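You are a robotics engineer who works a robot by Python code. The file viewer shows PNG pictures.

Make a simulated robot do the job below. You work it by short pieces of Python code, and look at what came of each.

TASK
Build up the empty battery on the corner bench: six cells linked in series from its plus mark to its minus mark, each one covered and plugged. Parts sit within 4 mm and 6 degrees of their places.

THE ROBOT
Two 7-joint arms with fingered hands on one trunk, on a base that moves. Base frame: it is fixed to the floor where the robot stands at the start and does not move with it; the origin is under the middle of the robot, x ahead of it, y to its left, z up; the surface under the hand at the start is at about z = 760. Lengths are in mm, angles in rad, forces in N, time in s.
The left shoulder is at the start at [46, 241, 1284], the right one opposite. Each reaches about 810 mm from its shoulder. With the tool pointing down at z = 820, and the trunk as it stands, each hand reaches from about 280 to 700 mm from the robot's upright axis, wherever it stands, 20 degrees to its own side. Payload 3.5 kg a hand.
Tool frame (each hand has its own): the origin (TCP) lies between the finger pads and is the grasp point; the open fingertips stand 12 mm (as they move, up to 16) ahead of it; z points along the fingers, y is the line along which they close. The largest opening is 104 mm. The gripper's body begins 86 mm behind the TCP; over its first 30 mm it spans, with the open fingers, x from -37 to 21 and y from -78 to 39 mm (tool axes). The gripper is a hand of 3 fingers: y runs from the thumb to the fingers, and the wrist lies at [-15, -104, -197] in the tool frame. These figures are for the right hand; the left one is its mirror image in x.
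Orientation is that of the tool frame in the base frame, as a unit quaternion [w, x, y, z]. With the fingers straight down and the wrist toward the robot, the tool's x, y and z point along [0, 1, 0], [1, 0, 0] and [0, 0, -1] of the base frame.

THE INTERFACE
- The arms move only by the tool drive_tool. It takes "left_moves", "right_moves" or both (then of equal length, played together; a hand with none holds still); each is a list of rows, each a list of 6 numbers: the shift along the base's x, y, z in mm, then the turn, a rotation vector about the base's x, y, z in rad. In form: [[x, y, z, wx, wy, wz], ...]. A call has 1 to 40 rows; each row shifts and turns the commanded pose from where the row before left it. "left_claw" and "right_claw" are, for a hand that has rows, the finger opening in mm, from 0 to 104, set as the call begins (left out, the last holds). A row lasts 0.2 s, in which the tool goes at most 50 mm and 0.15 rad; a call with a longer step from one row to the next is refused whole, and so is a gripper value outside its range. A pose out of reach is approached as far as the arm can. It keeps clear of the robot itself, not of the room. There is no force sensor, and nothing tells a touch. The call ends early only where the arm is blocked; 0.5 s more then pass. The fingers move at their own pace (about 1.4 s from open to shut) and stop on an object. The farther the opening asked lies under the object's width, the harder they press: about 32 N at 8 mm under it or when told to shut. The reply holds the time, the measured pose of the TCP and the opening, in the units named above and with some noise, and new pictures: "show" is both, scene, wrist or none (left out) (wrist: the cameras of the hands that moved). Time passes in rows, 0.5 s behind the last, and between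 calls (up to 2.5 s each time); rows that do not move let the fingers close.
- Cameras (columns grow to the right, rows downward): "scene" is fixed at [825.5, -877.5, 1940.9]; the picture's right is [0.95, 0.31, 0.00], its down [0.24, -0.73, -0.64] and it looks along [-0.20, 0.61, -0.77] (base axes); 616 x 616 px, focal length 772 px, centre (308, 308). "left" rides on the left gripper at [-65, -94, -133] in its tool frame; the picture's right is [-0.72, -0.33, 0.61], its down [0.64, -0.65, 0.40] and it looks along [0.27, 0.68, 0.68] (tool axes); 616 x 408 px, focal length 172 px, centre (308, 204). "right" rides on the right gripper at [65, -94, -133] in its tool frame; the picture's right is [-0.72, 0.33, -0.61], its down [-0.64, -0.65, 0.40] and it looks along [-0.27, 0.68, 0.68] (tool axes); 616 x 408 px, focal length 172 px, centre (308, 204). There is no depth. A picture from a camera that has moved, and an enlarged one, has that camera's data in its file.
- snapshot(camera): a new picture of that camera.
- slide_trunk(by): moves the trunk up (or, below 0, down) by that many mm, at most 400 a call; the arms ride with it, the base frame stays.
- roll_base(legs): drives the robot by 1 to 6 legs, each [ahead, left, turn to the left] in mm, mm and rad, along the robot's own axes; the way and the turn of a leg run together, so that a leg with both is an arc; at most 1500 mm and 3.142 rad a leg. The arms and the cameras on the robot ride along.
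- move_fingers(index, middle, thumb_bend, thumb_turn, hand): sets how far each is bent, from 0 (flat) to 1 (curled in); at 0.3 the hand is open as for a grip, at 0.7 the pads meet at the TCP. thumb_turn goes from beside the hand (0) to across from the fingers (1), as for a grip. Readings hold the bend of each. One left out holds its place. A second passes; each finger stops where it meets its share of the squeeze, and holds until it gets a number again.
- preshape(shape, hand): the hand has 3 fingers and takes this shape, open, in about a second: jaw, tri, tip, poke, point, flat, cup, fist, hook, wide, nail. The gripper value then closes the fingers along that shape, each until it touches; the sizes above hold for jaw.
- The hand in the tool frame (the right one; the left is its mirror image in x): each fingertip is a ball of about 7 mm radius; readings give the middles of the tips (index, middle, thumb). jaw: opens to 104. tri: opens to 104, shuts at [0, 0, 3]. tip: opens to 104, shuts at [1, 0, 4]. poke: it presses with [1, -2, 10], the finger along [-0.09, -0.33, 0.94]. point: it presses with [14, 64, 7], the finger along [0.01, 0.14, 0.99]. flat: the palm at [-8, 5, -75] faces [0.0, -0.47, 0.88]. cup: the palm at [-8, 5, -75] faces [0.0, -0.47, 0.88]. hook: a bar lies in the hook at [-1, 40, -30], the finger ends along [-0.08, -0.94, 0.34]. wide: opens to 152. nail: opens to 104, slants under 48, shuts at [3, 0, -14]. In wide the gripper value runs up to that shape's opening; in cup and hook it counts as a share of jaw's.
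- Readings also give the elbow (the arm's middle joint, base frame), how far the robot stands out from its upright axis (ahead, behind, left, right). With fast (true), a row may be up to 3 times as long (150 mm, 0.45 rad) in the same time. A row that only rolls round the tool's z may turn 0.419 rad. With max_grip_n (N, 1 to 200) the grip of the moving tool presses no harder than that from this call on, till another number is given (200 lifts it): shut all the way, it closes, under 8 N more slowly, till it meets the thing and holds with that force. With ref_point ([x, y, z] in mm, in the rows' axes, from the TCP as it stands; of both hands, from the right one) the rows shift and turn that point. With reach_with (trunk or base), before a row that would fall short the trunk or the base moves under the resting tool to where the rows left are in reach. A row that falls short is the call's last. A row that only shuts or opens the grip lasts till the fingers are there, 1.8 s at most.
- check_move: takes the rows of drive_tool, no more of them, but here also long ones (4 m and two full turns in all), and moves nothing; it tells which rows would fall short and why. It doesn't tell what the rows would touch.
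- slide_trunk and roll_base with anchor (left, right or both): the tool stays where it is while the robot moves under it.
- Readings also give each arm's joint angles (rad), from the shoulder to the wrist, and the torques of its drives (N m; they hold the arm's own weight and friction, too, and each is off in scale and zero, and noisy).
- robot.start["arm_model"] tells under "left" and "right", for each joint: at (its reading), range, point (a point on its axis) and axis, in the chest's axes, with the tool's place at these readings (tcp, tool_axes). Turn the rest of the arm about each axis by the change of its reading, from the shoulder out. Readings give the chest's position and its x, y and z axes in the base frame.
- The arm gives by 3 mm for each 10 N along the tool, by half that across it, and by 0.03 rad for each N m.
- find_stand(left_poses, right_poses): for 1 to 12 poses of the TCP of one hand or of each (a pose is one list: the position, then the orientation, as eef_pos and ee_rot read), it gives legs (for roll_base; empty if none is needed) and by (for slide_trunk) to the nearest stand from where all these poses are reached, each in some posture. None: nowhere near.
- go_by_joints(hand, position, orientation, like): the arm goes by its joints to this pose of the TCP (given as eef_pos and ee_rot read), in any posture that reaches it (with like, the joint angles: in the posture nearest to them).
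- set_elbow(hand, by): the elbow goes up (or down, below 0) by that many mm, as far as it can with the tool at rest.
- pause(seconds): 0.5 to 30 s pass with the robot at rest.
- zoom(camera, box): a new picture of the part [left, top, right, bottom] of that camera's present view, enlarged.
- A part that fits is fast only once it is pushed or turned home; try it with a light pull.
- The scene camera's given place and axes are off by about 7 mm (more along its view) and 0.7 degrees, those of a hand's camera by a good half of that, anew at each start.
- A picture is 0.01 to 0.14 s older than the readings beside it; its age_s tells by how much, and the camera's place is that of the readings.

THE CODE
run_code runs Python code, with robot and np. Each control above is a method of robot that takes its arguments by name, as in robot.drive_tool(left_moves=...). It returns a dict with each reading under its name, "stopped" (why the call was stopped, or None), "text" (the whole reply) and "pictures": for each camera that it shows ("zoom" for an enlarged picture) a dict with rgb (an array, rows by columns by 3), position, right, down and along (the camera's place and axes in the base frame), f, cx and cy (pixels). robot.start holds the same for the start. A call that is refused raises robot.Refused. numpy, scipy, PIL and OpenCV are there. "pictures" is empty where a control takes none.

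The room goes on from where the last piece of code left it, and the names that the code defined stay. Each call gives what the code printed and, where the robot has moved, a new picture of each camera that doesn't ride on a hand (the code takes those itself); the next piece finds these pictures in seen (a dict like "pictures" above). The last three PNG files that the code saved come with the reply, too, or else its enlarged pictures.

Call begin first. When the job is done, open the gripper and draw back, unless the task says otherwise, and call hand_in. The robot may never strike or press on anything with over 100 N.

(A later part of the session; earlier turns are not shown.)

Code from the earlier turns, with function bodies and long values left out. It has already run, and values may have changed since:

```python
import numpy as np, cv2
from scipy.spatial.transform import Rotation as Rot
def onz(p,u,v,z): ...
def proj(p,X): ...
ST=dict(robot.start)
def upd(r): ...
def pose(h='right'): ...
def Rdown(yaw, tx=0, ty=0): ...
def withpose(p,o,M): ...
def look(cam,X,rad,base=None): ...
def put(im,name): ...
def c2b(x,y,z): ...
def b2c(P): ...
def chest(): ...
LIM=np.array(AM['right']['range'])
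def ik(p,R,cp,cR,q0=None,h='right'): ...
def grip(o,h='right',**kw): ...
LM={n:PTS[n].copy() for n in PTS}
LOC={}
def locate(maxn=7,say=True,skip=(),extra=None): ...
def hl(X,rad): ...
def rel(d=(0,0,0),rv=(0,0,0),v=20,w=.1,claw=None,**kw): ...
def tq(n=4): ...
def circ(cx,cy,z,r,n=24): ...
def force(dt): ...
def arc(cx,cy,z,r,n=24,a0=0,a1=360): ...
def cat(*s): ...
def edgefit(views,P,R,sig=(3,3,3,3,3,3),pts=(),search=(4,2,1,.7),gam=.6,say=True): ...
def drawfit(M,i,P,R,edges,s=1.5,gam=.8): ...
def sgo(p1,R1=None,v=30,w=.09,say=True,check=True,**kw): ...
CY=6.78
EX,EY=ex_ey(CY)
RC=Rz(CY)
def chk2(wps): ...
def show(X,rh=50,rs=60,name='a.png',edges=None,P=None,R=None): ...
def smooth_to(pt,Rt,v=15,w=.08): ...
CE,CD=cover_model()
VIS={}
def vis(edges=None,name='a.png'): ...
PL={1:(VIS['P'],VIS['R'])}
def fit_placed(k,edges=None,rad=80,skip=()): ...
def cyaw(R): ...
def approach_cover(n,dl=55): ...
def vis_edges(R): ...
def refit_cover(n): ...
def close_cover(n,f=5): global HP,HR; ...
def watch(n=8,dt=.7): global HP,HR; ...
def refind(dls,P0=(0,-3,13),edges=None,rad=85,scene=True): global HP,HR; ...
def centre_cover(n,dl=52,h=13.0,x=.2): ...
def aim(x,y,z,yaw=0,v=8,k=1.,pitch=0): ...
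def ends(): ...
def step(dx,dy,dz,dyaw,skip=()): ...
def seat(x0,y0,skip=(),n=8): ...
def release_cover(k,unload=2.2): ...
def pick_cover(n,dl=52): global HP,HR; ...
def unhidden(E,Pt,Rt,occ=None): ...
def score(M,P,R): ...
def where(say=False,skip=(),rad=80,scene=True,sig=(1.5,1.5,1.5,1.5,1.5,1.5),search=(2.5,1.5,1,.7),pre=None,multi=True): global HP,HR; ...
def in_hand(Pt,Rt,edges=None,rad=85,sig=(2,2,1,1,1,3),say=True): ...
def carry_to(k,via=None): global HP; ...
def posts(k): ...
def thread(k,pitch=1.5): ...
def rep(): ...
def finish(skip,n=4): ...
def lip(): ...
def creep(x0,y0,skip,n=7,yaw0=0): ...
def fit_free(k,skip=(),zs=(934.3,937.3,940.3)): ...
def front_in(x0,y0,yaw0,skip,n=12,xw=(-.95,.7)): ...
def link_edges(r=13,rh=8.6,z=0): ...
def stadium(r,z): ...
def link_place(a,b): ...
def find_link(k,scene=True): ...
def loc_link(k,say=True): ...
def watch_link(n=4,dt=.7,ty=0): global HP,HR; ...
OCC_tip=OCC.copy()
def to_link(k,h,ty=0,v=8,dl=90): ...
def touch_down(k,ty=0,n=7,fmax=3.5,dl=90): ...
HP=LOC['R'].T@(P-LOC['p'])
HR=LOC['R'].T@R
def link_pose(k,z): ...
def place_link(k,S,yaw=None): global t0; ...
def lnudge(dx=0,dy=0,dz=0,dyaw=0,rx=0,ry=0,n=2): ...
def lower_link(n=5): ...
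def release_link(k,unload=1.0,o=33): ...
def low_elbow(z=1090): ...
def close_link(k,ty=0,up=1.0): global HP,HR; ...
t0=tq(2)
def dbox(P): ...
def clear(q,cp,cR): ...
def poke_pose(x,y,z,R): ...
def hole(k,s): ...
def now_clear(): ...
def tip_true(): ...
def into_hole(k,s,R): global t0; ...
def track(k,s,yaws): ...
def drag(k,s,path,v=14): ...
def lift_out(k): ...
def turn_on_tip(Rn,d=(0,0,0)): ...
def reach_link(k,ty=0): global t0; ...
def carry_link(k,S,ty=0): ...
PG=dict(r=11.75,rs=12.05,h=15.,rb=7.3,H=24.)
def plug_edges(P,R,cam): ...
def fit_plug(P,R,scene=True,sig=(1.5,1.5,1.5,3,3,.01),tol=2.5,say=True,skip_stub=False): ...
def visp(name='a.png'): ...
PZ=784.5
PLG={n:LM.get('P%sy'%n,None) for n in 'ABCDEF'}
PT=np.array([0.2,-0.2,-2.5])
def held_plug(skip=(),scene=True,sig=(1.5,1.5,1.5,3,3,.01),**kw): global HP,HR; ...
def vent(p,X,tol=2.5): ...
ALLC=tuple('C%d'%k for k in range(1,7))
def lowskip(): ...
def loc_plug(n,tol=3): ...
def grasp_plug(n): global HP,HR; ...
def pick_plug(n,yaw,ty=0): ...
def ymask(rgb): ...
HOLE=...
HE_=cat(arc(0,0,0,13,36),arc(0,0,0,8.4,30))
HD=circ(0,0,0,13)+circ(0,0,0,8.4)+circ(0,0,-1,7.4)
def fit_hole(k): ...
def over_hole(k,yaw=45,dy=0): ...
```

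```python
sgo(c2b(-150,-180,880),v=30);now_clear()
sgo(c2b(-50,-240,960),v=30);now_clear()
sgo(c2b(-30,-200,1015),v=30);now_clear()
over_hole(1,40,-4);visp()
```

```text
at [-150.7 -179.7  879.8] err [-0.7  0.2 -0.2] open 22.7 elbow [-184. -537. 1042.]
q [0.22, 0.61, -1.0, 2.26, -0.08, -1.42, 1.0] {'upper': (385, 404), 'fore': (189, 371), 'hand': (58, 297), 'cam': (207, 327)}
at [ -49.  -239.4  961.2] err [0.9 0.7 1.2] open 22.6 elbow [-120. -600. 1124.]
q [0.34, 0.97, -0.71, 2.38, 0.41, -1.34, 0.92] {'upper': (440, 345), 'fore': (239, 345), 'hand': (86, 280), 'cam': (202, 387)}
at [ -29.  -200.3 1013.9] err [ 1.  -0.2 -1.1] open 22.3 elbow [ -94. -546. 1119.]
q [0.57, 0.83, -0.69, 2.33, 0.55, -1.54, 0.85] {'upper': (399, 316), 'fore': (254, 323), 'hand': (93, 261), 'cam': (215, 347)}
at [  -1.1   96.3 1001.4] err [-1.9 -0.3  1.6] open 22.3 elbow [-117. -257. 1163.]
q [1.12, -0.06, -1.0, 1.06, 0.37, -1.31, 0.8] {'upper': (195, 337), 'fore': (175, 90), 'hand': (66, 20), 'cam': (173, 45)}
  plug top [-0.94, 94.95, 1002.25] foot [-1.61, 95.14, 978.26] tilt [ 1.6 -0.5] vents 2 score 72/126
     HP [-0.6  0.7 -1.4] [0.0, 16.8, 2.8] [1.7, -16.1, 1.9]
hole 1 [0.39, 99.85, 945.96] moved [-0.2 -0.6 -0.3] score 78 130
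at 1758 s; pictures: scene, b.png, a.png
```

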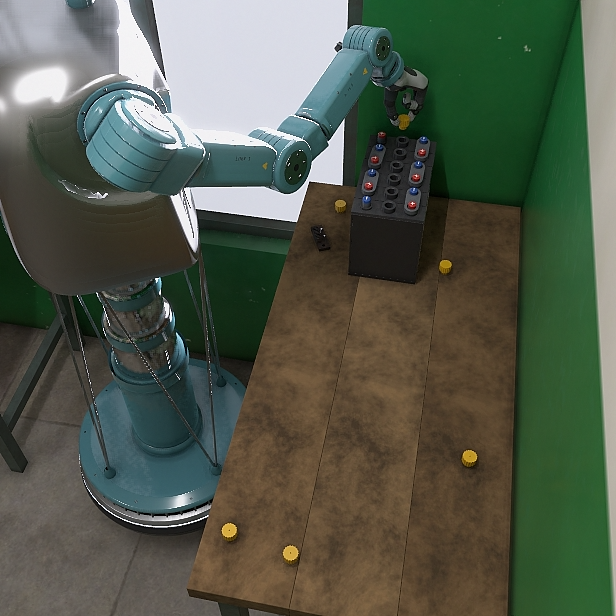

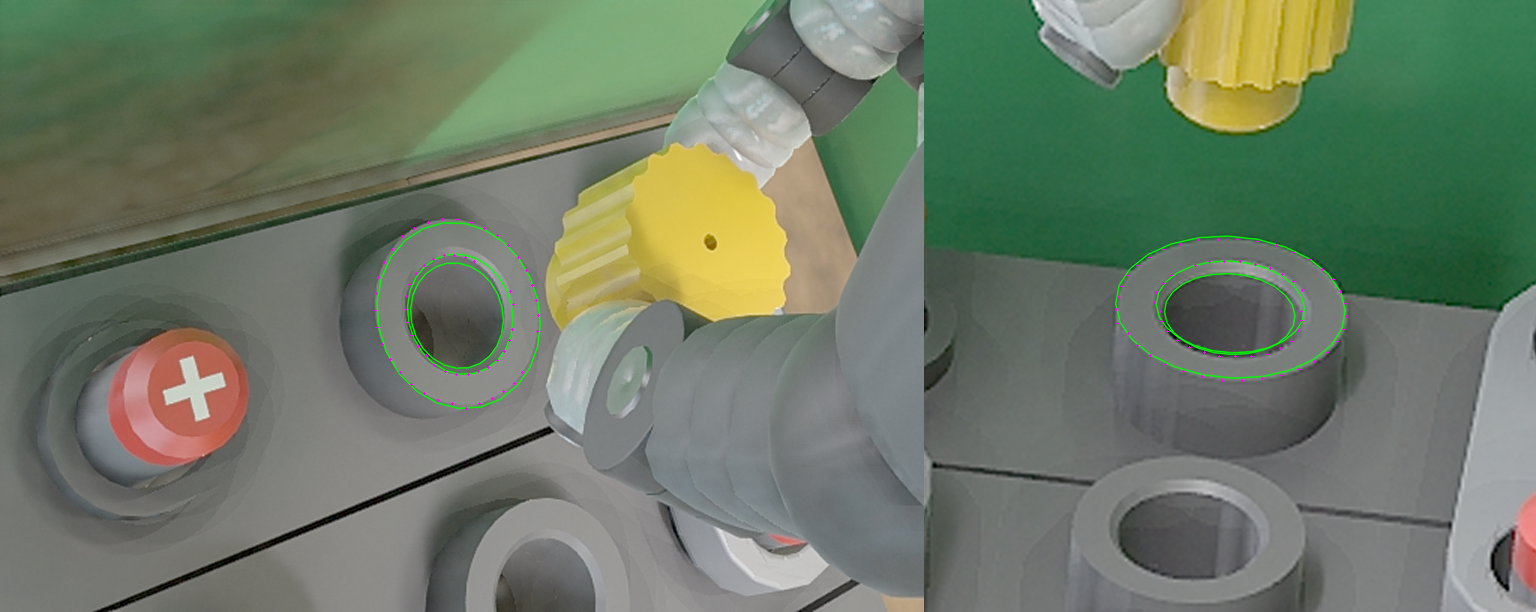

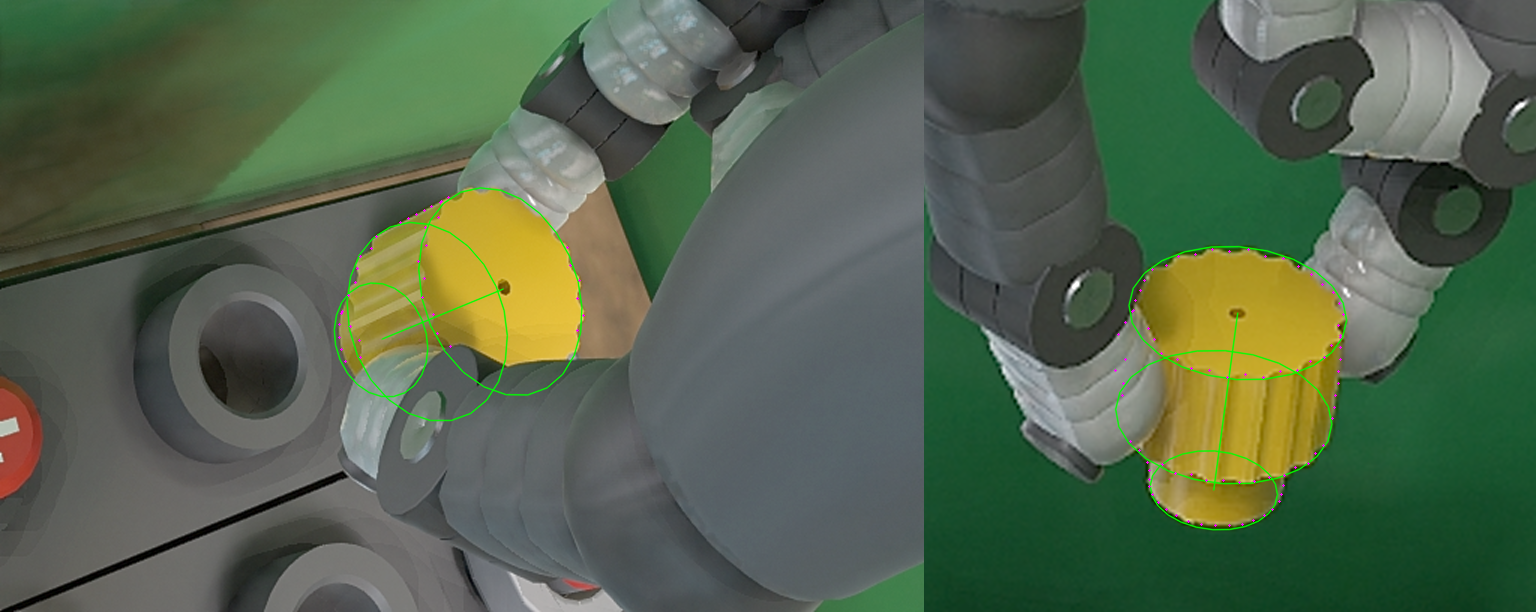

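```python
def foot(): return VIS['P']+VIS['R']@[0,0,-24]
def aim_plug(k,h,v=4,kt=.6):
    a=VIS['R'][:,2];rv=np.cross(a,[0,0,1])*kt;dR=Rot.from_rotvec(rv).as_matrix()
    F=foot();pt=HOLE[k]+[0,0,h]+dR@(LOC['p']-F)
    smooth_to(pt,dR@LOC['R'],v=v,w=.03);held_plug();e=RC.T@(foot()-HOLE[k]);print('     foot-hole',e.round(2));return e
def align_plug(k):
    global t0
    aim_plug(k,9,v=7);e=aim_plug(k,3,v=2,kt=.4)
    for i in range(4):
        if np.hypot(*e[:2])<.45: break
        rel(RC@[-e[0]*.7,-e[1]*.7,0],v=1);held_plug();e=RC.T@(foot()-HOLE[k]);print('     foot-hole',e.round(2))
    t0=tq(2)
def feed(k,n=4,dz=1.5,fmax=4):
    for i in range(n):
        e=RC.T@(foot()-HOLE[k]);g=.5 if e[2]>-.5 else 0
        rel(RC@[-e[0]*g,-e[1]*g,-dz],v=1);held_plug(skip_stub=e[2]<2);e=RC.T@(foot()-HOLE[k]);f=RC.T@force(tq(1)-t0);print('     foot-hole',e.round(2),'F',f.round(1))
        if f[2]>fmax or e[2]<-9.6 or VIS['R'][2,2]<np.cos(np.radians(7)): break
    visp()
align_plug(1);feed(1,5)
```

```text
plug top [1.31, 99.42, 977.99] foot [1.41, 99.57, 953.99] tilt [-0.2 -0.3] vents 2 score 73/125
     HP [-0.7  0.7 -1.4] [0.0, 16.8, 2.8] [0.1, -15.1, 1.4]
     foot-hole [ 1.  -0.3  8. ]
  plug top [1.05, 100.56, 973.55] foot [1.02, 100.42, 949.55] tilt [0.1 0.3] vents 2 score 79/125
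     HP [-0.7  0.7 -1.4] [0.0, 16.8, 2.8] [0.1, -15.1, 1.4]
     foot-hole [0.6 0.6 3.6]
  plug top [-0.09, 99.16, 972.4] foot [0.02, 99.03, 948.4] tilt [-0.2  0.3] vents 2 score 74/125
     HP [-0.6  0.6 -1.5] [0.0, 16.8, 2.8] [0.1, -15.1, 1.4]
     foot-hole [-0.4 -0.8  2.4]
  plug top [-0.13, 100.11, 973.26] foot [-0.23, 99.95, 949.26] tilt [0.2 0.4] vents 2 score 73/125
     HP [-0.8  0.7 -1.5] [0.0, 16.8, 2.8] [0.1, -15.1, 1.4]
     foot-hole [-0.6  0.1  3.3]
  plug top [1.6, 99.78, 973.19] foot [1.75, 99.06, 949.2] tilt [-0.3  1.7] vents 2 score 74/124
     HP [-1.3  0.8 -1.6] [0.0, 16.8, 2.8] [-0.7, -15.8, 2.0]
     foot-hole [ 1.4 -0.8  3.2]
  plug top [-0.31, 99.92, 973.08] foot [0.08, 100.02, 949.09] tilt [-0.9 -0.2] vents 2 score 74/126
     HP [-0.9  0.4 -1.2] [0.0, 16.8, 2.8] [0.2, -17.2, 3.1]
     foot-hole [-0.3  0.2  3.1]
  plug top [-0.04, 100.44, 971.56] foot [0.65, 100.77, 947.57] tilt [-1.7 -0.8] vents 2 score 72/126
     HP [-0.8  0.3 -1.3] [0.0, 16.8, 2.8] [0.2, -17.2, 3.1]
     foot-hole [0.3 0.9 1.6] F [-0.2 -0.3  0.6]
  plug top [0.15, 99.95, 969.64] foot [0.72, 99.96, 945.64] tilt [-1.3 -0. ] vents 2 score 66/103
     HP [-0.8  0.3 -1.2] [0.0, 16.8, 2.8] [0.2, -17.2, 3.1]
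     foot-hole [ 0.3  0.1 -0.3] F [-0.6 -0.3  0.4]
  plug top [0.16, 99.86, 967.83] foot [0.48, 99.58, 943.84] tilt [-0.8  0.7] vents 2 score 67/103
     HP [-0.6  0.2 -1.5] [0.0, 16.8, 2.8] [0.2, -17.2, 3.1]
     foot-hole [ 0.1 -0.3 -2.1] F [-0.3  0.1 -0.4]
  plug top [-0.04, 100.14, 966.6] foot [-0.14, 100.03, 942.6] tilt [0.2 0.3] vents 2 score 65/103
     HP [-0.8  0.5 -1.2] [0.0, 16.8, 2.8] [0.2, -17.2, 3.1]
     foot-hole [-0.5  0.2 -3.4] F [-1.1 -0.1  0.4]
  plug top [-0.57, 100.5, 964.64] foot [-0.43, 100.11, 940.64] tilt [-0.3  0.9] vents 2 score 67/104
     HP [-0.8  0.6 -1.2] [0.0, 16.8, 2.8] [0.2, -17.2, 3.1]
     foot-hole [-0.8  0.3 -5.3] F [-1.   0.2 -0.1]
at 1770 s; pictures: scene, a.png
```

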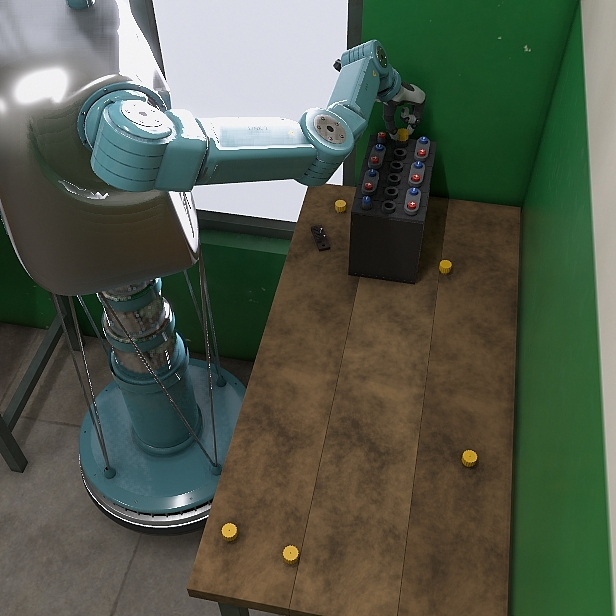

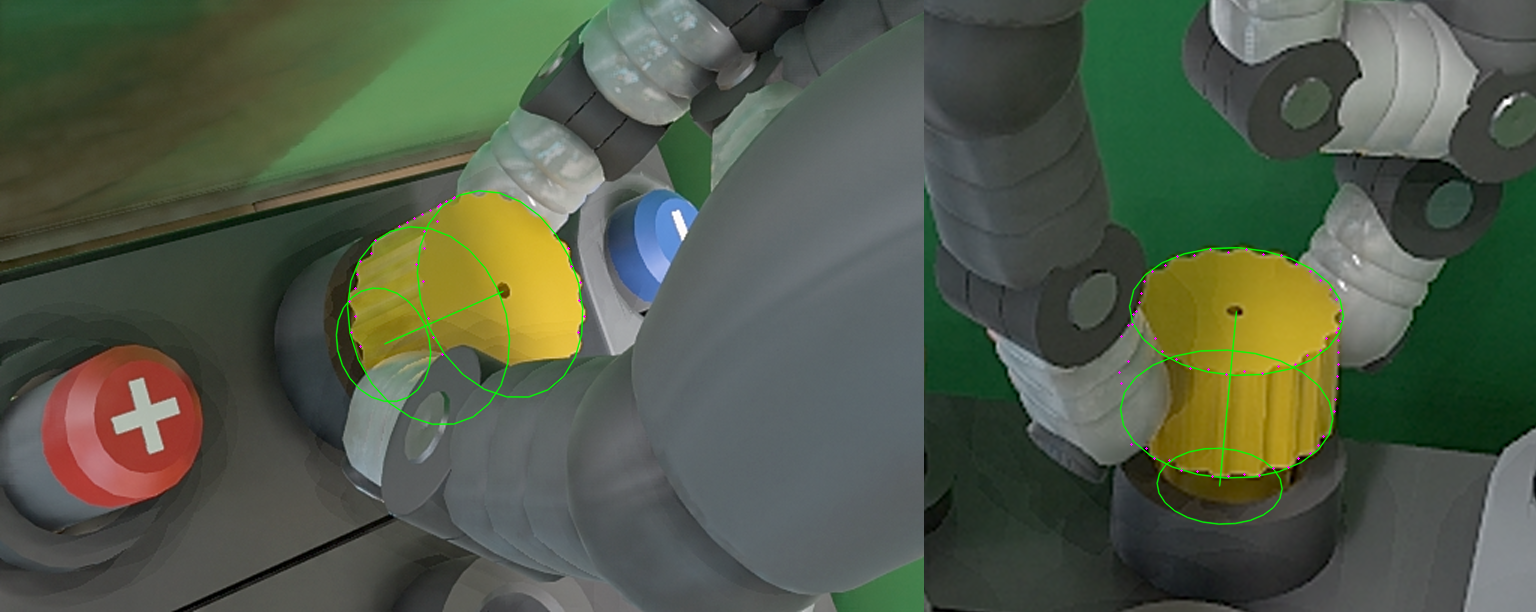

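```python
def feed(k,n=4,dz=1.5,fmax=4,stop=True):
    for i in range(n):
        e=RC.T@(foot()-HOLE[k]);g=.5 if e[2]>-.5 else 0
        rel(RC@[-e[0]*g,-e[1]*g,-dz],v=1);held_plug(skip_stub=e[2]<2);e=RC.T@(foot()-HOLE[k]);f=RC.T@force(tq(1)-t0);print('     foot-hole',e.round(2),'F',f.round(1))
        if f[2]>fmax or VIS['R'][2,2]<np.cos(np.radians(7)): break
    visp()
feed(1,6,fmax=4)
```

```text
plug top [-0.77, 100.38, 963.05] foot [-0.51, 100.03, 939.05] tilt [-0.6  0.9] vents 2 score 71/104
     HP [-0.7  0.5 -1.2] [0.0, 16.8, 2.8] [0.2, -17.2, 3.1]
     foot-hole [-0.9  0.2 -6.9] F [-1.2  0.2 -0.3]
  plug top [0.26, 100.48, 961.41] foot [-0.2, 99.52, 937.43] tilt [1.1 2.3] vents 2 score 70/102
     HP [-1.   1.  -1.6] [0.0, 16.8, 2.8] [-1.4, -16.1, 2.1]
     foot-hole [-0.6 -0.3 -8.5] F [-1.9 -0.1  0.2]
  plug top [-0.28, 100.63, 960.43] foot [-0.97, 99.63, 936.46] tilt [1.6 2.4] vents 2 score 70/102
     HP [-0.7  1.  -1.6] [0.0, 16.8, 2.8] [0.3, -15.7, 1.7]
     foot-hole [-1.4 -0.2 -9.5] F [-1.7  0.4 -0.3]
  plug top [-0.43, 100.66, 959.52] foot [-0.63, 100.0, 935.53] tilt [0.5 1.6] vents 2 score 72/102
     HP [-0.5  0.7 -1.7] [0.0, 16.8, 2.8] [0.3, -15.7, 1.7]
     foot-hole [ -1.    0.1 -10.4] F [-1.9 -0.   0.8]
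  plug top [-0.0, 100.24, 959.37] foot [-0.42, 100.13, 935.37] tilt [1.  0.3] vents 2 score 68/102
     HP [-1.   0.7 -2. ] [0.0, 16.8, 2.8] [0.2, -16.3, 2.6]
     foot-hole [ -0.8   0.3 -10.6] F [-1.5 -0.7  3.9]
  plug top [-0.01, 100.14, 959.4] foot [-0.02, 100.01, 935.4] tilt [0.  0.3] vents 2 score 67/102
     HP [-0.9  0.5 -2.4] [0.0, 16.8, 2.8] [0.2, -16.3, 2.6]
     foot-hole [ -0.4   0.2 -10.6] F [-1.9 -1.3  6. ]
at 1777 s; pictures: scene, a.png
```

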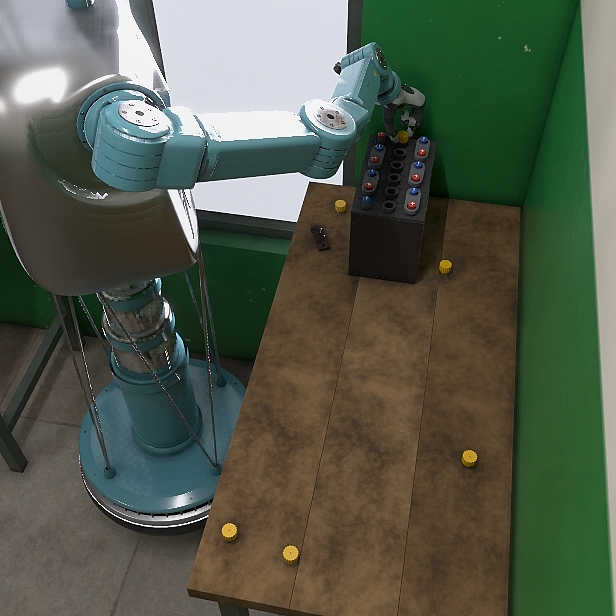

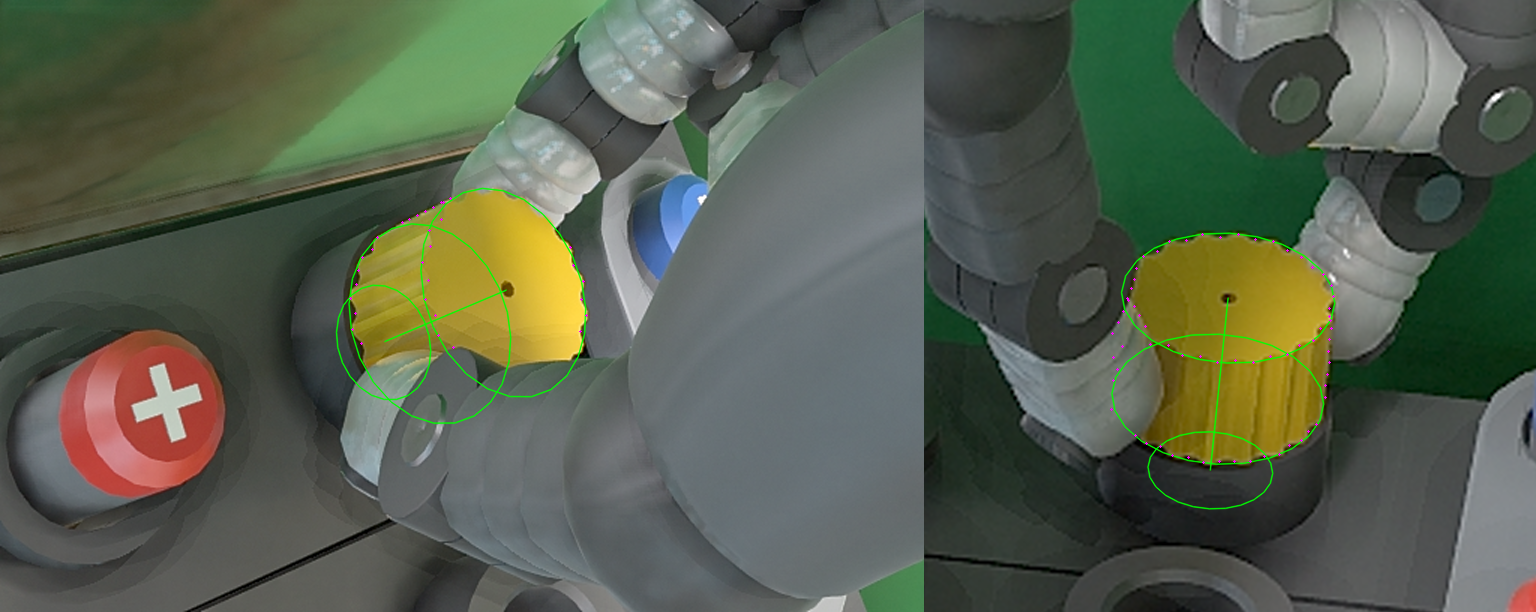

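```python
rel(RC@[-.6,-.3,3],v=1);held_plug(skip_stub=True);print((RC.T@force(tq(2)-t0)).round(1))
for i in range(2):
    rel((0,0,1.5),v=1);held_plug(skip_stub=True);print((RC.T@force(tq(2)-t0)).round(1))
visp()
P,R=PL[1];P,R,x,M=edgefit([(hl(P,80),unhidden(CE,LOC['R'].T@(P-LOC['p']),LOC['R'].T@R)),(look('scene',P,80),CE)],P,R,sig=(1,1,1.5,.7,.7,1),search=(2,1,.7),gam=.45);print('cover',b2c(P))
```

```text
plug top [-0.35, 100.06, 959.36] foot [-0.79, 99.92, 935.37] tilt [1.  0.4] vents 2 score 67/102
     HP [-0.9  0.6 -2.2] [0.5, 17.1, 2.6] [0.2, -16.3, 2.6]
[-1.3  0.1  2.6]
  plug top [-0.72, 99.99, 959.45] foot [-0.75, 99.97, 935.45] tilt [0.1 0. ] vents 2 score 68/103
     HP [-0.9  0.5 -1.4] [0.5, 17.1, 2.6] [0.2, -17.3, 2.6]
[-2.2 -0.  -1.1]
  plug top [-0.08, 99.86, 960.53] foot [-1.2, 99.98, 936.55] tilt [ 2.7 -0.3] vents 2 score 65/102
     HP [-1.1  0.5 -1.3] [0.5, 17.1, 2.6] [0.2, -17.3, 2.6]
[-1.7 -0.2 -1.1]
fit x [-1.04, -0.85, 1.57, -0.06, 0.82, 0.08] inliers 146/264 med 0.15
cover [ -0.5 100.  935.5]
at 1783 s; pictures: scene, a.png
```

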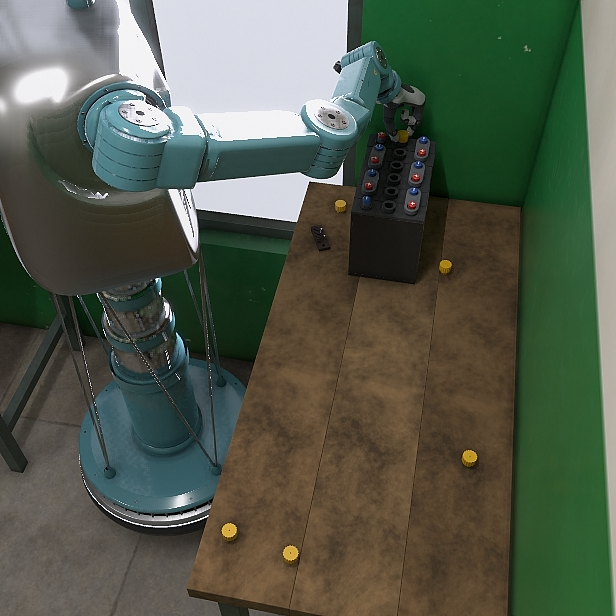

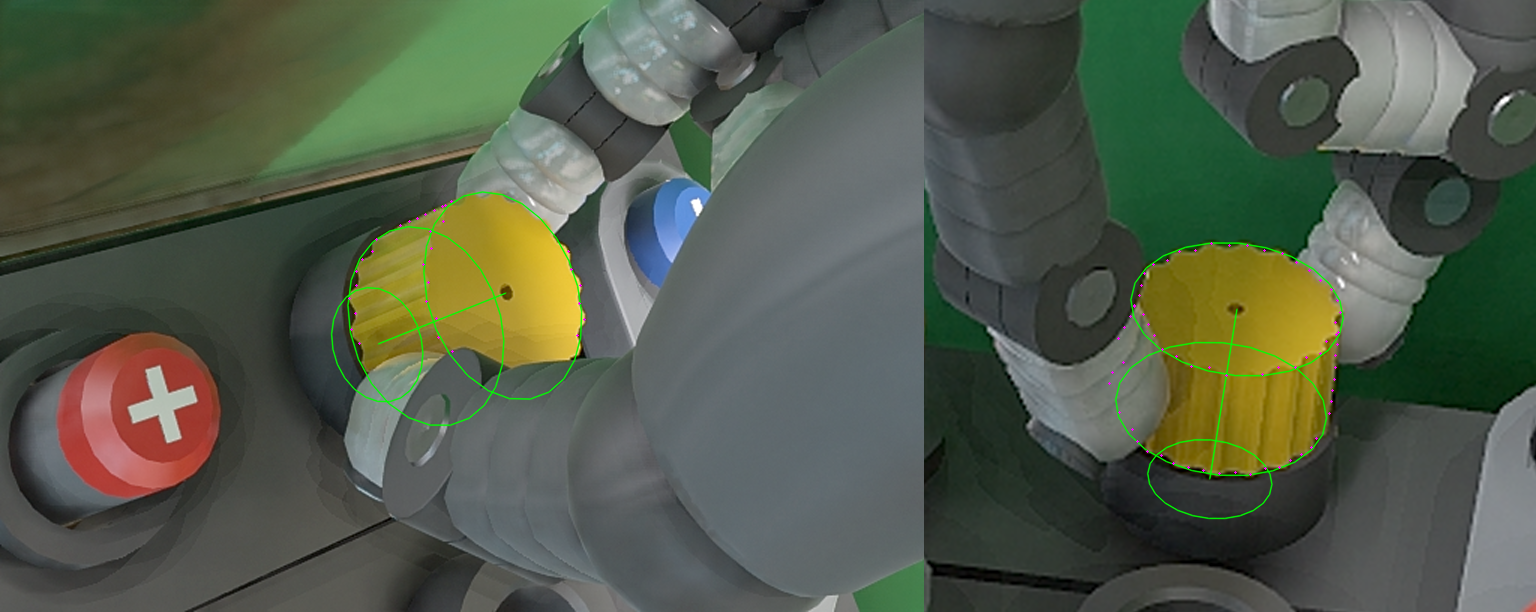

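```python
rel(RC@[.4,.2,-6],v=1);held_plug(skip_stub=True);print((RC.T@force(tq(2)-t0)).round(1))
def release_plug(k,unload=2.5):
    rel((0,0,unload),v=1)
    PL['p%d'%k]=(VIS['P'],VIS['R'])
    grip(26);grip(31);upd(robot.pause(seconds=.5))
    sgo(pose()[0]+[0,0,24],v=8,say=False)
    sgo(pose()[0]+RC@[0,-25,22],v=20)
    locate(say=False);PL['p%d'%k]=fit_plug(PL['p%d'%k][0],np.eye(3),skip_stub=True);visp('b.png')
    fit_placed(k);vis()
release_plug(1)
```

```text
plug top [-0.53, 99.91, 959.42] foot [-0.86, 100.07, 935.42] tilt [ 0.8 -0.4] vents 2 score 62/101
     HP [-1.1  0.5 -2.4] [-0.7, 16.8, 2.7] [0.2, -17.3, 2.6]
[-2.1 -1.   5.3]
open 26.2 [[-0.2, 19.5, 3.7], [-8.7, -4.4, -54.5], [-0.2, -20.2, 3.1]] [0.6, 0.98, 0.6, 1.0]
open 33.0 [[-0.7, 22.9, 3.8], [-8.9, -2.6, -49.8], [-0.3, -23.5, 2.5]] [0.58, 0.94, 0.58, 1.0]
at [  -0.6   76.  1002.5] err [ 0.  -0.6  0.2] open 33.0 elbow [ -73. -281. 1208.]
  plug top [-0.4, 100.0, 959.33] foot [-0.91, 100.0, 935.33] tilt [ 1.2 -0. ] vents 2 score 100/140
fit x [-1.09, -0.7, 0.23, -0.08, 0.03, 0.45] inliers 170/328 med 0.18
1 at [-0.5, 100.21, 934.15] rpy [0.45, -0.08, 0.78]
at 1791 s; pictures: scene, b.png, a.png
```

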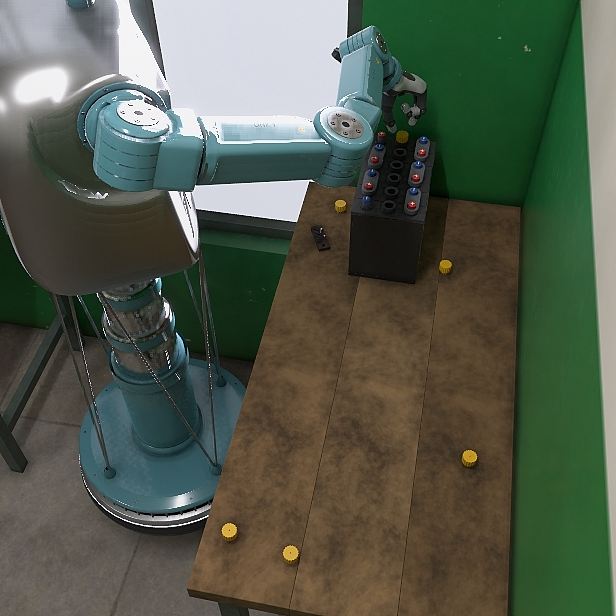

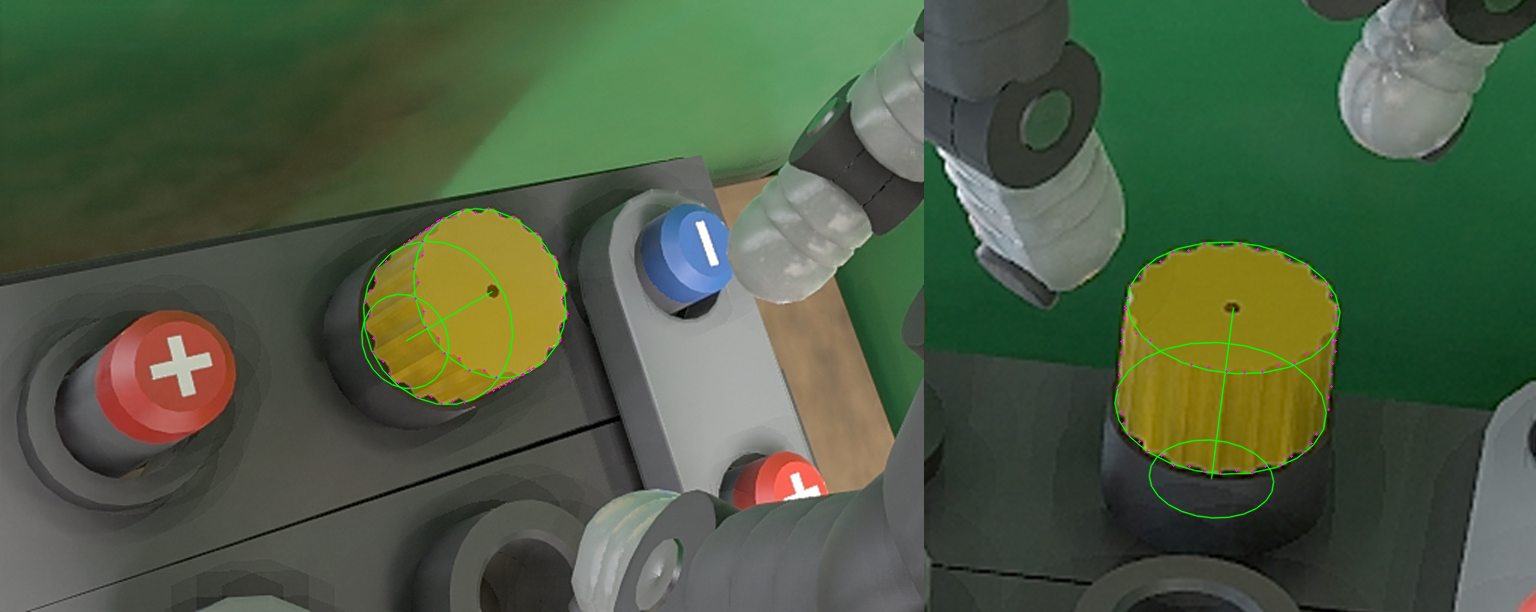

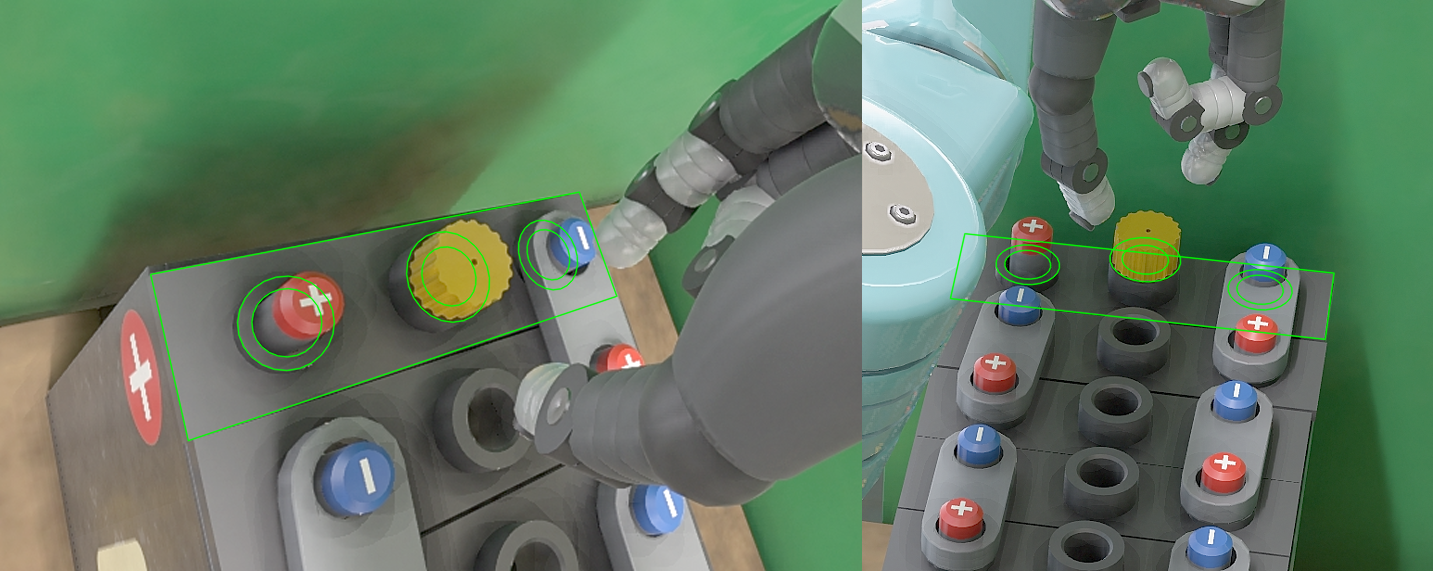

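```python
import inspect
print(PT, HP, list(LM.keys()))
p=robot.snapshot(camera='scene')['pictures']['scene']
from PIL import Image
Image.fromarray(p['rgb']).resize((1232,1232),Image.LANCZOS).save('a.png')
```

```text
[ 0.2 -0.2 -2.5] [-1.1  0.5 -2.4] ['PAy', 'PBy', 'PDy', 'PEy', 'PFy', 'C2b', 'C2r', 'C1r', 'C1b', 'C3r', 'C3b', 'C4b', 'C4r', 'C6b', 'C6r', 'C5r', 'C5b']
at 1791 s; pictures: a.png
```

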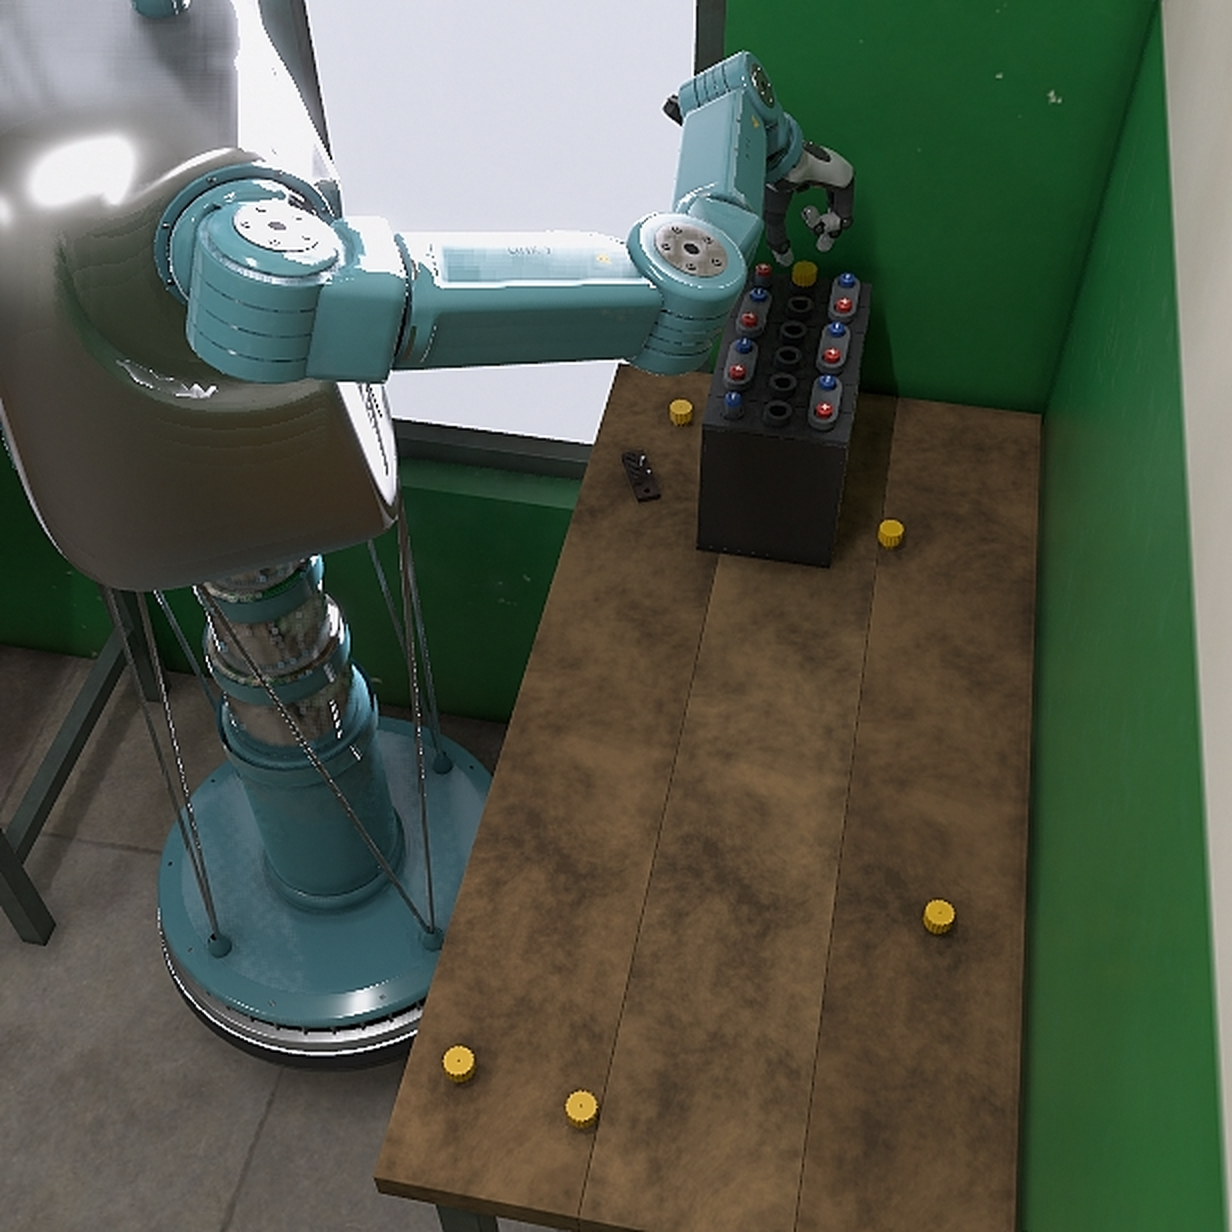

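```python
cp,cR=chest()
def ev(n,yaws,cp,cR,ty=0,tx=0):
    for yaw in yaws:
        Rg=Rdown(CY+yaw,tx,ty);p=PLG[n]-Rg@PT
        q,e,el=ik(p,Rg,cp,cR)
        print(n,yaw,'BAD %.0f'%e if e>2 else 'ok',q.round(2).tolist(),b2c(el).round(),clear(q,cp,cR))
ev('A',range(20,121,10),cp,cR)
ev('D',range(-60,61,20),cp,cR)
ev('F',range(-100,21,20),cp,cR)
ev('E',range(-100,21,20),cp,cR)
print(LIM, ST['right_fingertips'], ST['right_joint angles'])
print(OCC_tip)
```

```text
A 20 ok [0.68, -0.31, -1.07, 0.71, -0.25, -1.12, 1.42] [-234. -249. 1077.] {'upper': (185, 350), 'fore': (95, 96), 'hand': (3, 61), 'cam': (147, 35)}
A 30 ok [0.65, -0.24, -1.06, 0.84, -0.21, -1.06, 1.23] [-224. -268. 1065.] {'upper': (184, 370), 'fore': (85, 111), 'hand': (3, 57), 'cam': (151, 57)}
A 40 ok [0.63, -0.18, -1.04, 0.92, -0.15, -0.98, 1.03] [-216. -283. 1058.] {'upper': (186, 385), 'fore': (73, 125), 'hand': (3, 54), 'cam': (151, 79)}
A 50 ok [0.62, -0.13, -1.02, 0.96, -0.05, -0.89, 0.81] [-209. -295. 1054.] {'upper': (187, 396), 'fore': (59, 136), 'hand': (5, 52), 'cam': (147, 101)}
A 60 ok [0.62, -0.1, -0.99, 0.98, 0.09, -0.82, 0.55] [-202. -302. 1053.] {'upper': (188, 403), 'fore': (43, 144), 'hand': (8, 50), 'cam': (140, 123)}
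A 70 ok [0.64, -0.08, -0.96, 0.96, 0.26, -0.76, 0.26] [-195. -304. 1054.] {'upper': (187, 406), 'fore': (26, 149), 'hand': (11, 50), 'cam': (128, 142)}
A 80 ok [0.66, -0.08, -0.94, 0.92, 0.47, -0.73, -0.05] [-189. -302. 1059.] {'upper': (184, 404), 'fore': (8, 151), 'hand': (5, 50), 'cam': (114, 159)}
A 90 ok [0.7, -0.09, -0.91, 0.84, 0.68, -0.73, -0.38] [-183. -295. 1066.] {'upper': (179, 397), 'fore': (-8, 150), 'hand': (-10, 52), 'cam': (97, 174)}
A 100 ok [0.75, -0.12, -0.88, 0.72, 0.89, -0.76, -0.72] [-178. -282. 1078.] {'upper': (173, 383), 'fore': (-21, 146), 'hand': (-25, 49), 'cam': (77, 185)}
A 110 ok [0.82, -0.18, -0.84, 0.53, 1.06, -0.81, -1.07] [-177. -259. 1098.] {'upper': (169, 361), 'fore': (-26, 139), 'hand': (-38, 48), 'cam': (56, 192)}
A 120 BAD 9 [0.99, -0.34, -0.72, 0.07, 1.22, -0.84, -1.53] [-184. -213. 1146.] {'upper': (184, 314), 'fore': (-24, 133), 'hand': (-44, 53), 'cam': (40, 201)}
D -60 ok [0.49, 0.53, -0.1, 0.86, -0.12, -1.25, 1.55] [-120. -494. 1070.] {'upper': (337, 341), 'fore': (266, 92), 'hand': (266, 38), 'cam': (271, 37)}
D -40 ok [0.33, 0.63, -0.13, 1.04, 0.02, -1.08, 1.31] [-141. -536. 1067.] {'upper': (379, 362), 'fore': (288, 116), 'hand': (288, 32), 'cam': (256, 82)}
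D -20 ok [0.22, 0.72, -0.14, 1.11, 0.21, -0.87, 1.0] [-152. -568. 1075.] {'upper': (411, 373), 'fore': (321, 129), 'hand': (321, 30), 'cam': (263, 122)}
D 0 ok [0.18, 0.79, -0.14, 1.08, 0.53, -0.65, 0.52] [-154. -588. 1086.] {'upper': (427, 375), 'fore': (357, 130), 'hand': (357, 32), 'cam': (290, 154)}
D 20 ok [0.22, 0.83, -0.17, 0.95, 1.08, -0.56, -0.24] [-143. -591. 1097.] {'upper': (431, 364), 'fore': (393, 119), 'hand': (377, 28), 'cam': (329, 173)}
D 40 ok [0.38, 0.78, -0.08, 0.67, 1.45, -0.76, -1.06] [-119. -565. 1101.] {'upper': (411, 340), 'fore': (415, 96), 'hand': (378, 29), 'cam': (374, 177)}
D 60 BAD 25 [0.6, 0.76, -0.1, 0.35, 1.52, -1.03, -1.59] [ -86. -536. 1122.] {'upper': (391, 307), 'fore': (398, 78), 'hand': (353, 49), 'cam': (407, 179)}
F -100 ok [-0.27, 0.26, 0.8, 1.57, -0.23, -1.52, 1.59] [-322. -564. 1020.] {'upper': (442, 535), 'fore': (441, 280), 'hand': (456, 280), 'cam': (492, 215)}
F -80 ok [-0.42, 0.25, 0.77, 1.66, -0.14, -1.31, 1.39] [-359. -583. 1033.] {'upper': (460, 535), 'fore': (458, 317), 'hand': (462, 302), 'cam': (466, 251)}
F -60 ok [-0.51, 0.2, 0.82, 1.7, -0.02, -1.06, 1.06] [-387. -588. 1042.] {'upper': (467, 535), 'fore': (478, 349), 'hand': (482, 295), 'cam': (455, 294)}
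F -40 ok [-0.55, 0.18, 0.89, 1.68, 0.23, -0.84, 0.59] [-402. -590. 1048.] {'upper': (469, 535), 'fore': (503, 373), 'hand': (512, 289), 'cam': (459, 339)}
F -20 ok [-0.57, 0.19, 0.97, 1.61, 0.65, -0.74, -0.03] [-404. -597. 1053.] {'upper': (471, 535), 'fore': (527, 387), 'hand': (547, 287), 'cam': (482, 379)}
F 0 ok [-0.57, 0.25, 1.03, 1.48, 1.06, -0.8, -0.65] [-392. -612. 1059.] {'upper': (472, 535), 'fore': (544, 388), 'hand': (575, 289), 'cam': (517, 411)}
F 20 ok [-0.54, 0.35, 1.07, 1.32, 1.3, -0.99, -1.14] [-366. -627. 1063.] {'upper': (472, 535), 'fore': (547, 376), 'hand': (577, 285), 'cam': (561, 430)}
E -100 ok [-0.51, 0.03, 0.82, 1.86, -0.22, -1.48, 1.63] [-422. -548. 1035.] {'upper': (463, 535), 'fore': (447, 382), 'hand': (447, 382), 'cam': (475, 316)}
E -80 ok [-0.65, 0.0, 0.78, 1.91, -0.16, -1.23, 1.42] [-454. -561. 1056.] {'upper': (471, 535), 'fore': (460, 418), 'hand': (460, 404), 'cam': (451, 353)}
E -60 ok [-0.73, -0.04, 0.81, 1.91, -0.04, -0.94, 1.1] [-477. -562. 1072.] {'upper': (472, 535), 'fore': (485, 451), 'hand': (485, 397), 'cam': (444, 396)}
E -40 ok [-0.77, -0.06, 0.88, 1.87, 0.25, -0.7, 0.58] [-489. -562. 1081.] {'upper': (472, 535), 'fore': (518, 475), 'hand': (518, 391), 'cam': (458, 441)}
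E -20 ok [-0.8, -0.03, 0.94, 1.79, 0.75, -0.61, -0.11] [-489. -573. 1088.] {'upper': (472, 535), 'fore': (550, 488), 'hand': (555, 389), 'cam': (487, 481)}
E 0 BAD 61 [-1.15, 0.5, 0.48, 1.68, 0.95, -0.05, 0.11] [-421. -701. 1184.] {'upper': (472, 535), 'fore': (568, 467), 'hand': (545, 357), 'cam': (502, 487)}
E 20 BAD 73 [-1.15, 0.6, 0.46, 1.54, -0.45, 0.28, 1.32] [-394. -713. 1190.] {'upper': (472, 535), 'fore': (595, 451), 'hand': (533, 347), 'cam': (542, 500)}
[[-1.2  3. ]
 [-0.4  2.6]
 [-2.6  2.6]
 [ 0.   2.5]
 [-2.9  2.9]
 [-2.   2. ]
 [-3.   3. ]] [[-0.7, 22.9, 3.8], [-9.1, -4.0, -46.7], [-0.3, -23.5, 2.5]] [1.325, 0.093, -1.415, 1.197, 0.667, -1.23, 1.065]
[[-0.1  0.3]
 [-0.1  0.3]
 [-0.1  0.2]
 [-0.   0.3]
 [ 0.1  0.2]
 [ 0.1  0.2]
 [ 0.1  0.1]
 [ 0.1  0.1]
 [ 0.   0.2]
 [-0.   0.2]
 [-0.   0.1]
 [ 0.   0.1]
 [ 0.1 -0.1]
 [ 0.3 -0.2]
 [ 0.7 -0.2]
 [ 0.7  0.5]
 [ 0.1  0.5]
 [-0.1  0.4]]
at 1791 s; pictures: none, as the robot has not moved
```

```python
for ty in (-8,-14):
    print('ty',ty);ev('A',range(50,91,10),cp,cR,ty=ty)
    for yaw in (35,45,55):
        Rg=Rdown(CY+yaw,0,ty);p=HOLE[2]+[0,0,13]-Rg@PT
        q,e,el=ik(p,Rg,cp,cR);print('  hole2',yaw,round(e,1),q.round(2).tolist(),b2c(el).round(),clear(q,cp,cR))
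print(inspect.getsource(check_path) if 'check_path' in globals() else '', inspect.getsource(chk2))
```

```text
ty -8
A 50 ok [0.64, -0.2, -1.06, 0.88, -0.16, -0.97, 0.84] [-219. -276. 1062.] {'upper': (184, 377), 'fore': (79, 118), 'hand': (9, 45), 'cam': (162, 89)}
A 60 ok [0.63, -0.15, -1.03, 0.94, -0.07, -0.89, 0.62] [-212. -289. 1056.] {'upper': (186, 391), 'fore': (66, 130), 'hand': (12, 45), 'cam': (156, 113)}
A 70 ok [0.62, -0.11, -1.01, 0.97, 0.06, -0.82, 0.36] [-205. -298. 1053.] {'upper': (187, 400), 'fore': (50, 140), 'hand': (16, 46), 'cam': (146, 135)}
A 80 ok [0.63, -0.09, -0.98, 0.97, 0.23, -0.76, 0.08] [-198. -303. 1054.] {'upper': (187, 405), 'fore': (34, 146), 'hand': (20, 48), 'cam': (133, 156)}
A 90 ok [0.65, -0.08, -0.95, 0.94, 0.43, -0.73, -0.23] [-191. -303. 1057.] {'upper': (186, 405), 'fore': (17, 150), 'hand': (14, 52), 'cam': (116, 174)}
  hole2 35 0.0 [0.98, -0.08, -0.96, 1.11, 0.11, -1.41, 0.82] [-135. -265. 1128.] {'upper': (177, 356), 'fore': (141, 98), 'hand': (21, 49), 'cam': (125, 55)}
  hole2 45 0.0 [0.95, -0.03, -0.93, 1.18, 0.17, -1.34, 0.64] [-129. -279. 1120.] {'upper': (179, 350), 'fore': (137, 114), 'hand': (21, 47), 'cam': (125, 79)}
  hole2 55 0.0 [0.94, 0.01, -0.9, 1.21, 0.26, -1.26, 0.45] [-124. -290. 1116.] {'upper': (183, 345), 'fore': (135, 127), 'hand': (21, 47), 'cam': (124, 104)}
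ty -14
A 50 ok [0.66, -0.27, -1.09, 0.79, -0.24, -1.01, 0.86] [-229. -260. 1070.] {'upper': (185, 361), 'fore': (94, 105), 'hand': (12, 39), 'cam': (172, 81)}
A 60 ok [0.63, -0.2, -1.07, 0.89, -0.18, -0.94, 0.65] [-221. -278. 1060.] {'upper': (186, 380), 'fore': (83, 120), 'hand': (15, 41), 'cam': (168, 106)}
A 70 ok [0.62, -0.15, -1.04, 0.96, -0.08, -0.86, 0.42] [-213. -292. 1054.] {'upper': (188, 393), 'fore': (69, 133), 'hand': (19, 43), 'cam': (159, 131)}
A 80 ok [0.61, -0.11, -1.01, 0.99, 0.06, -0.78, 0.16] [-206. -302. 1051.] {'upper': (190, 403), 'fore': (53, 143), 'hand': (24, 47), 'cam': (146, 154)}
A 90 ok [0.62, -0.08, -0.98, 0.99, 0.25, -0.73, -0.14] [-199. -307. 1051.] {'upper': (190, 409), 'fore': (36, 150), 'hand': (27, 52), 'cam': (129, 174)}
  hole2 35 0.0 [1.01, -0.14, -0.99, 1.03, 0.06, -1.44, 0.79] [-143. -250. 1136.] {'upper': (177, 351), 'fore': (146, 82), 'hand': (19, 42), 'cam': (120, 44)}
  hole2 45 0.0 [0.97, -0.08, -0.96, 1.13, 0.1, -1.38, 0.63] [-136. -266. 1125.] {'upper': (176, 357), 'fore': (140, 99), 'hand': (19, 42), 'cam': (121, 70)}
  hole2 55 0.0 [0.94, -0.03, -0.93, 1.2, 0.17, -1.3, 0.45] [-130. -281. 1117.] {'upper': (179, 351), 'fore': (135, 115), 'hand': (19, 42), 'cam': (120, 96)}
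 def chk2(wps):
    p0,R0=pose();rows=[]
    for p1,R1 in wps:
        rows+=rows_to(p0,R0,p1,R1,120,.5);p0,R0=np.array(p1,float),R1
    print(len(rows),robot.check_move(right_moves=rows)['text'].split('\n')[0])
at 1791 s; pictures: none, as the robot has not moved
```

```python
PINCH=np.array([0.2,-0.2,3.5])
def setPT(Rg):
    global PT
    PT=PINCH+Rg.T@[0,0,6]
def over_hole(k,yaw=45,dy=0,ty=0,tx=0):
    Rg=Rdown(CY+yaw,tx,ty);sgo(HOLE[k]+[0,0,24+32]+dy*EY-Rg@HP,Rg,v=35,w=.08);now_clear();low_elbow(1120)
    held_plug();fit_hole(k)
Rg=Rdown(CY+72,0,-12);setPT(Rg);print(PT)
grip(36,max_grip_n=7);OCC=OCC_tip
sgo(c2b(-130,58,1005),Rg,v=30);now_clear()
low_elbow(1110);now_clear()
sgo(c2b(-126,60,930),Rg,v=25);now_clear()
low_elbow(1080);now_clear()
sgo(c2b(-124,60,875),Rg,v=20);now_clear()
locate();show(PLG['A'],80,200)
```

```text
[-1.  -0.2 -2.4]
open 36.8 [[0.1, 24.0, 3.9], [-9.0, -3.0, -46.7], [0.0, -25.9, 2.9]] [0.56, 0.93, 0.57, 1.0]
at [-130.5   60.8 1004.7] err [-0.9  2.8 -0.3] open 36.8 elbow [ -68. -287. 1213.]
q [1.36, 0.12, -1.57, 1.64, 0.66, -1.28, 0.88] {'upper': (249, 289), 'fore': (211, 141), 'hand': (84, 48), 'cam': (232, 141)}
q [0.93, 0.02, -1.09, 1.64, 0.32, -1.5, 0.46] {'upper': (182, 350), 'fore': (169, 142), 'hand': (84, 49), 'cam': (233, 142)}
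at [-126.    59.2  931.4] err [ 0.1 -0.8  1.4] open 36.8 elbow [-142. -307. 1087.]
q [0.83, 0.03, -1.15, 1.51, 0.24, -1.31, 0.46] {'upper': (183, 365), 'fore': (135, 141), 'hand': (30, 48), 'cam': (187, 141)}
q [0.83, 0.03, -1.15, 1.51, 0.24, -1.31, 0.46] {'upper': (183, 365), 'fore': (135, 141), 'hand': (30, 48), 'cam': (187, 141)}
at [-123.9   60.1  874.7] err [ 0.1  0.2 -0.3] open 36.8 elbow [-161. -311. 1074.]
q [0.76, 0.01, -1.18, 1.36, 0.17, -1.14, 0.48] {'upper': (184, 380), 'fore': (108, 140), 'hand': (27, 47), 'cam': (166, 140)}
loc [-123.8   59.8  875. ] vs reading [ 0.1 -0.3  0.3] marks
at 1798 s; pictures: scene, a.png
```

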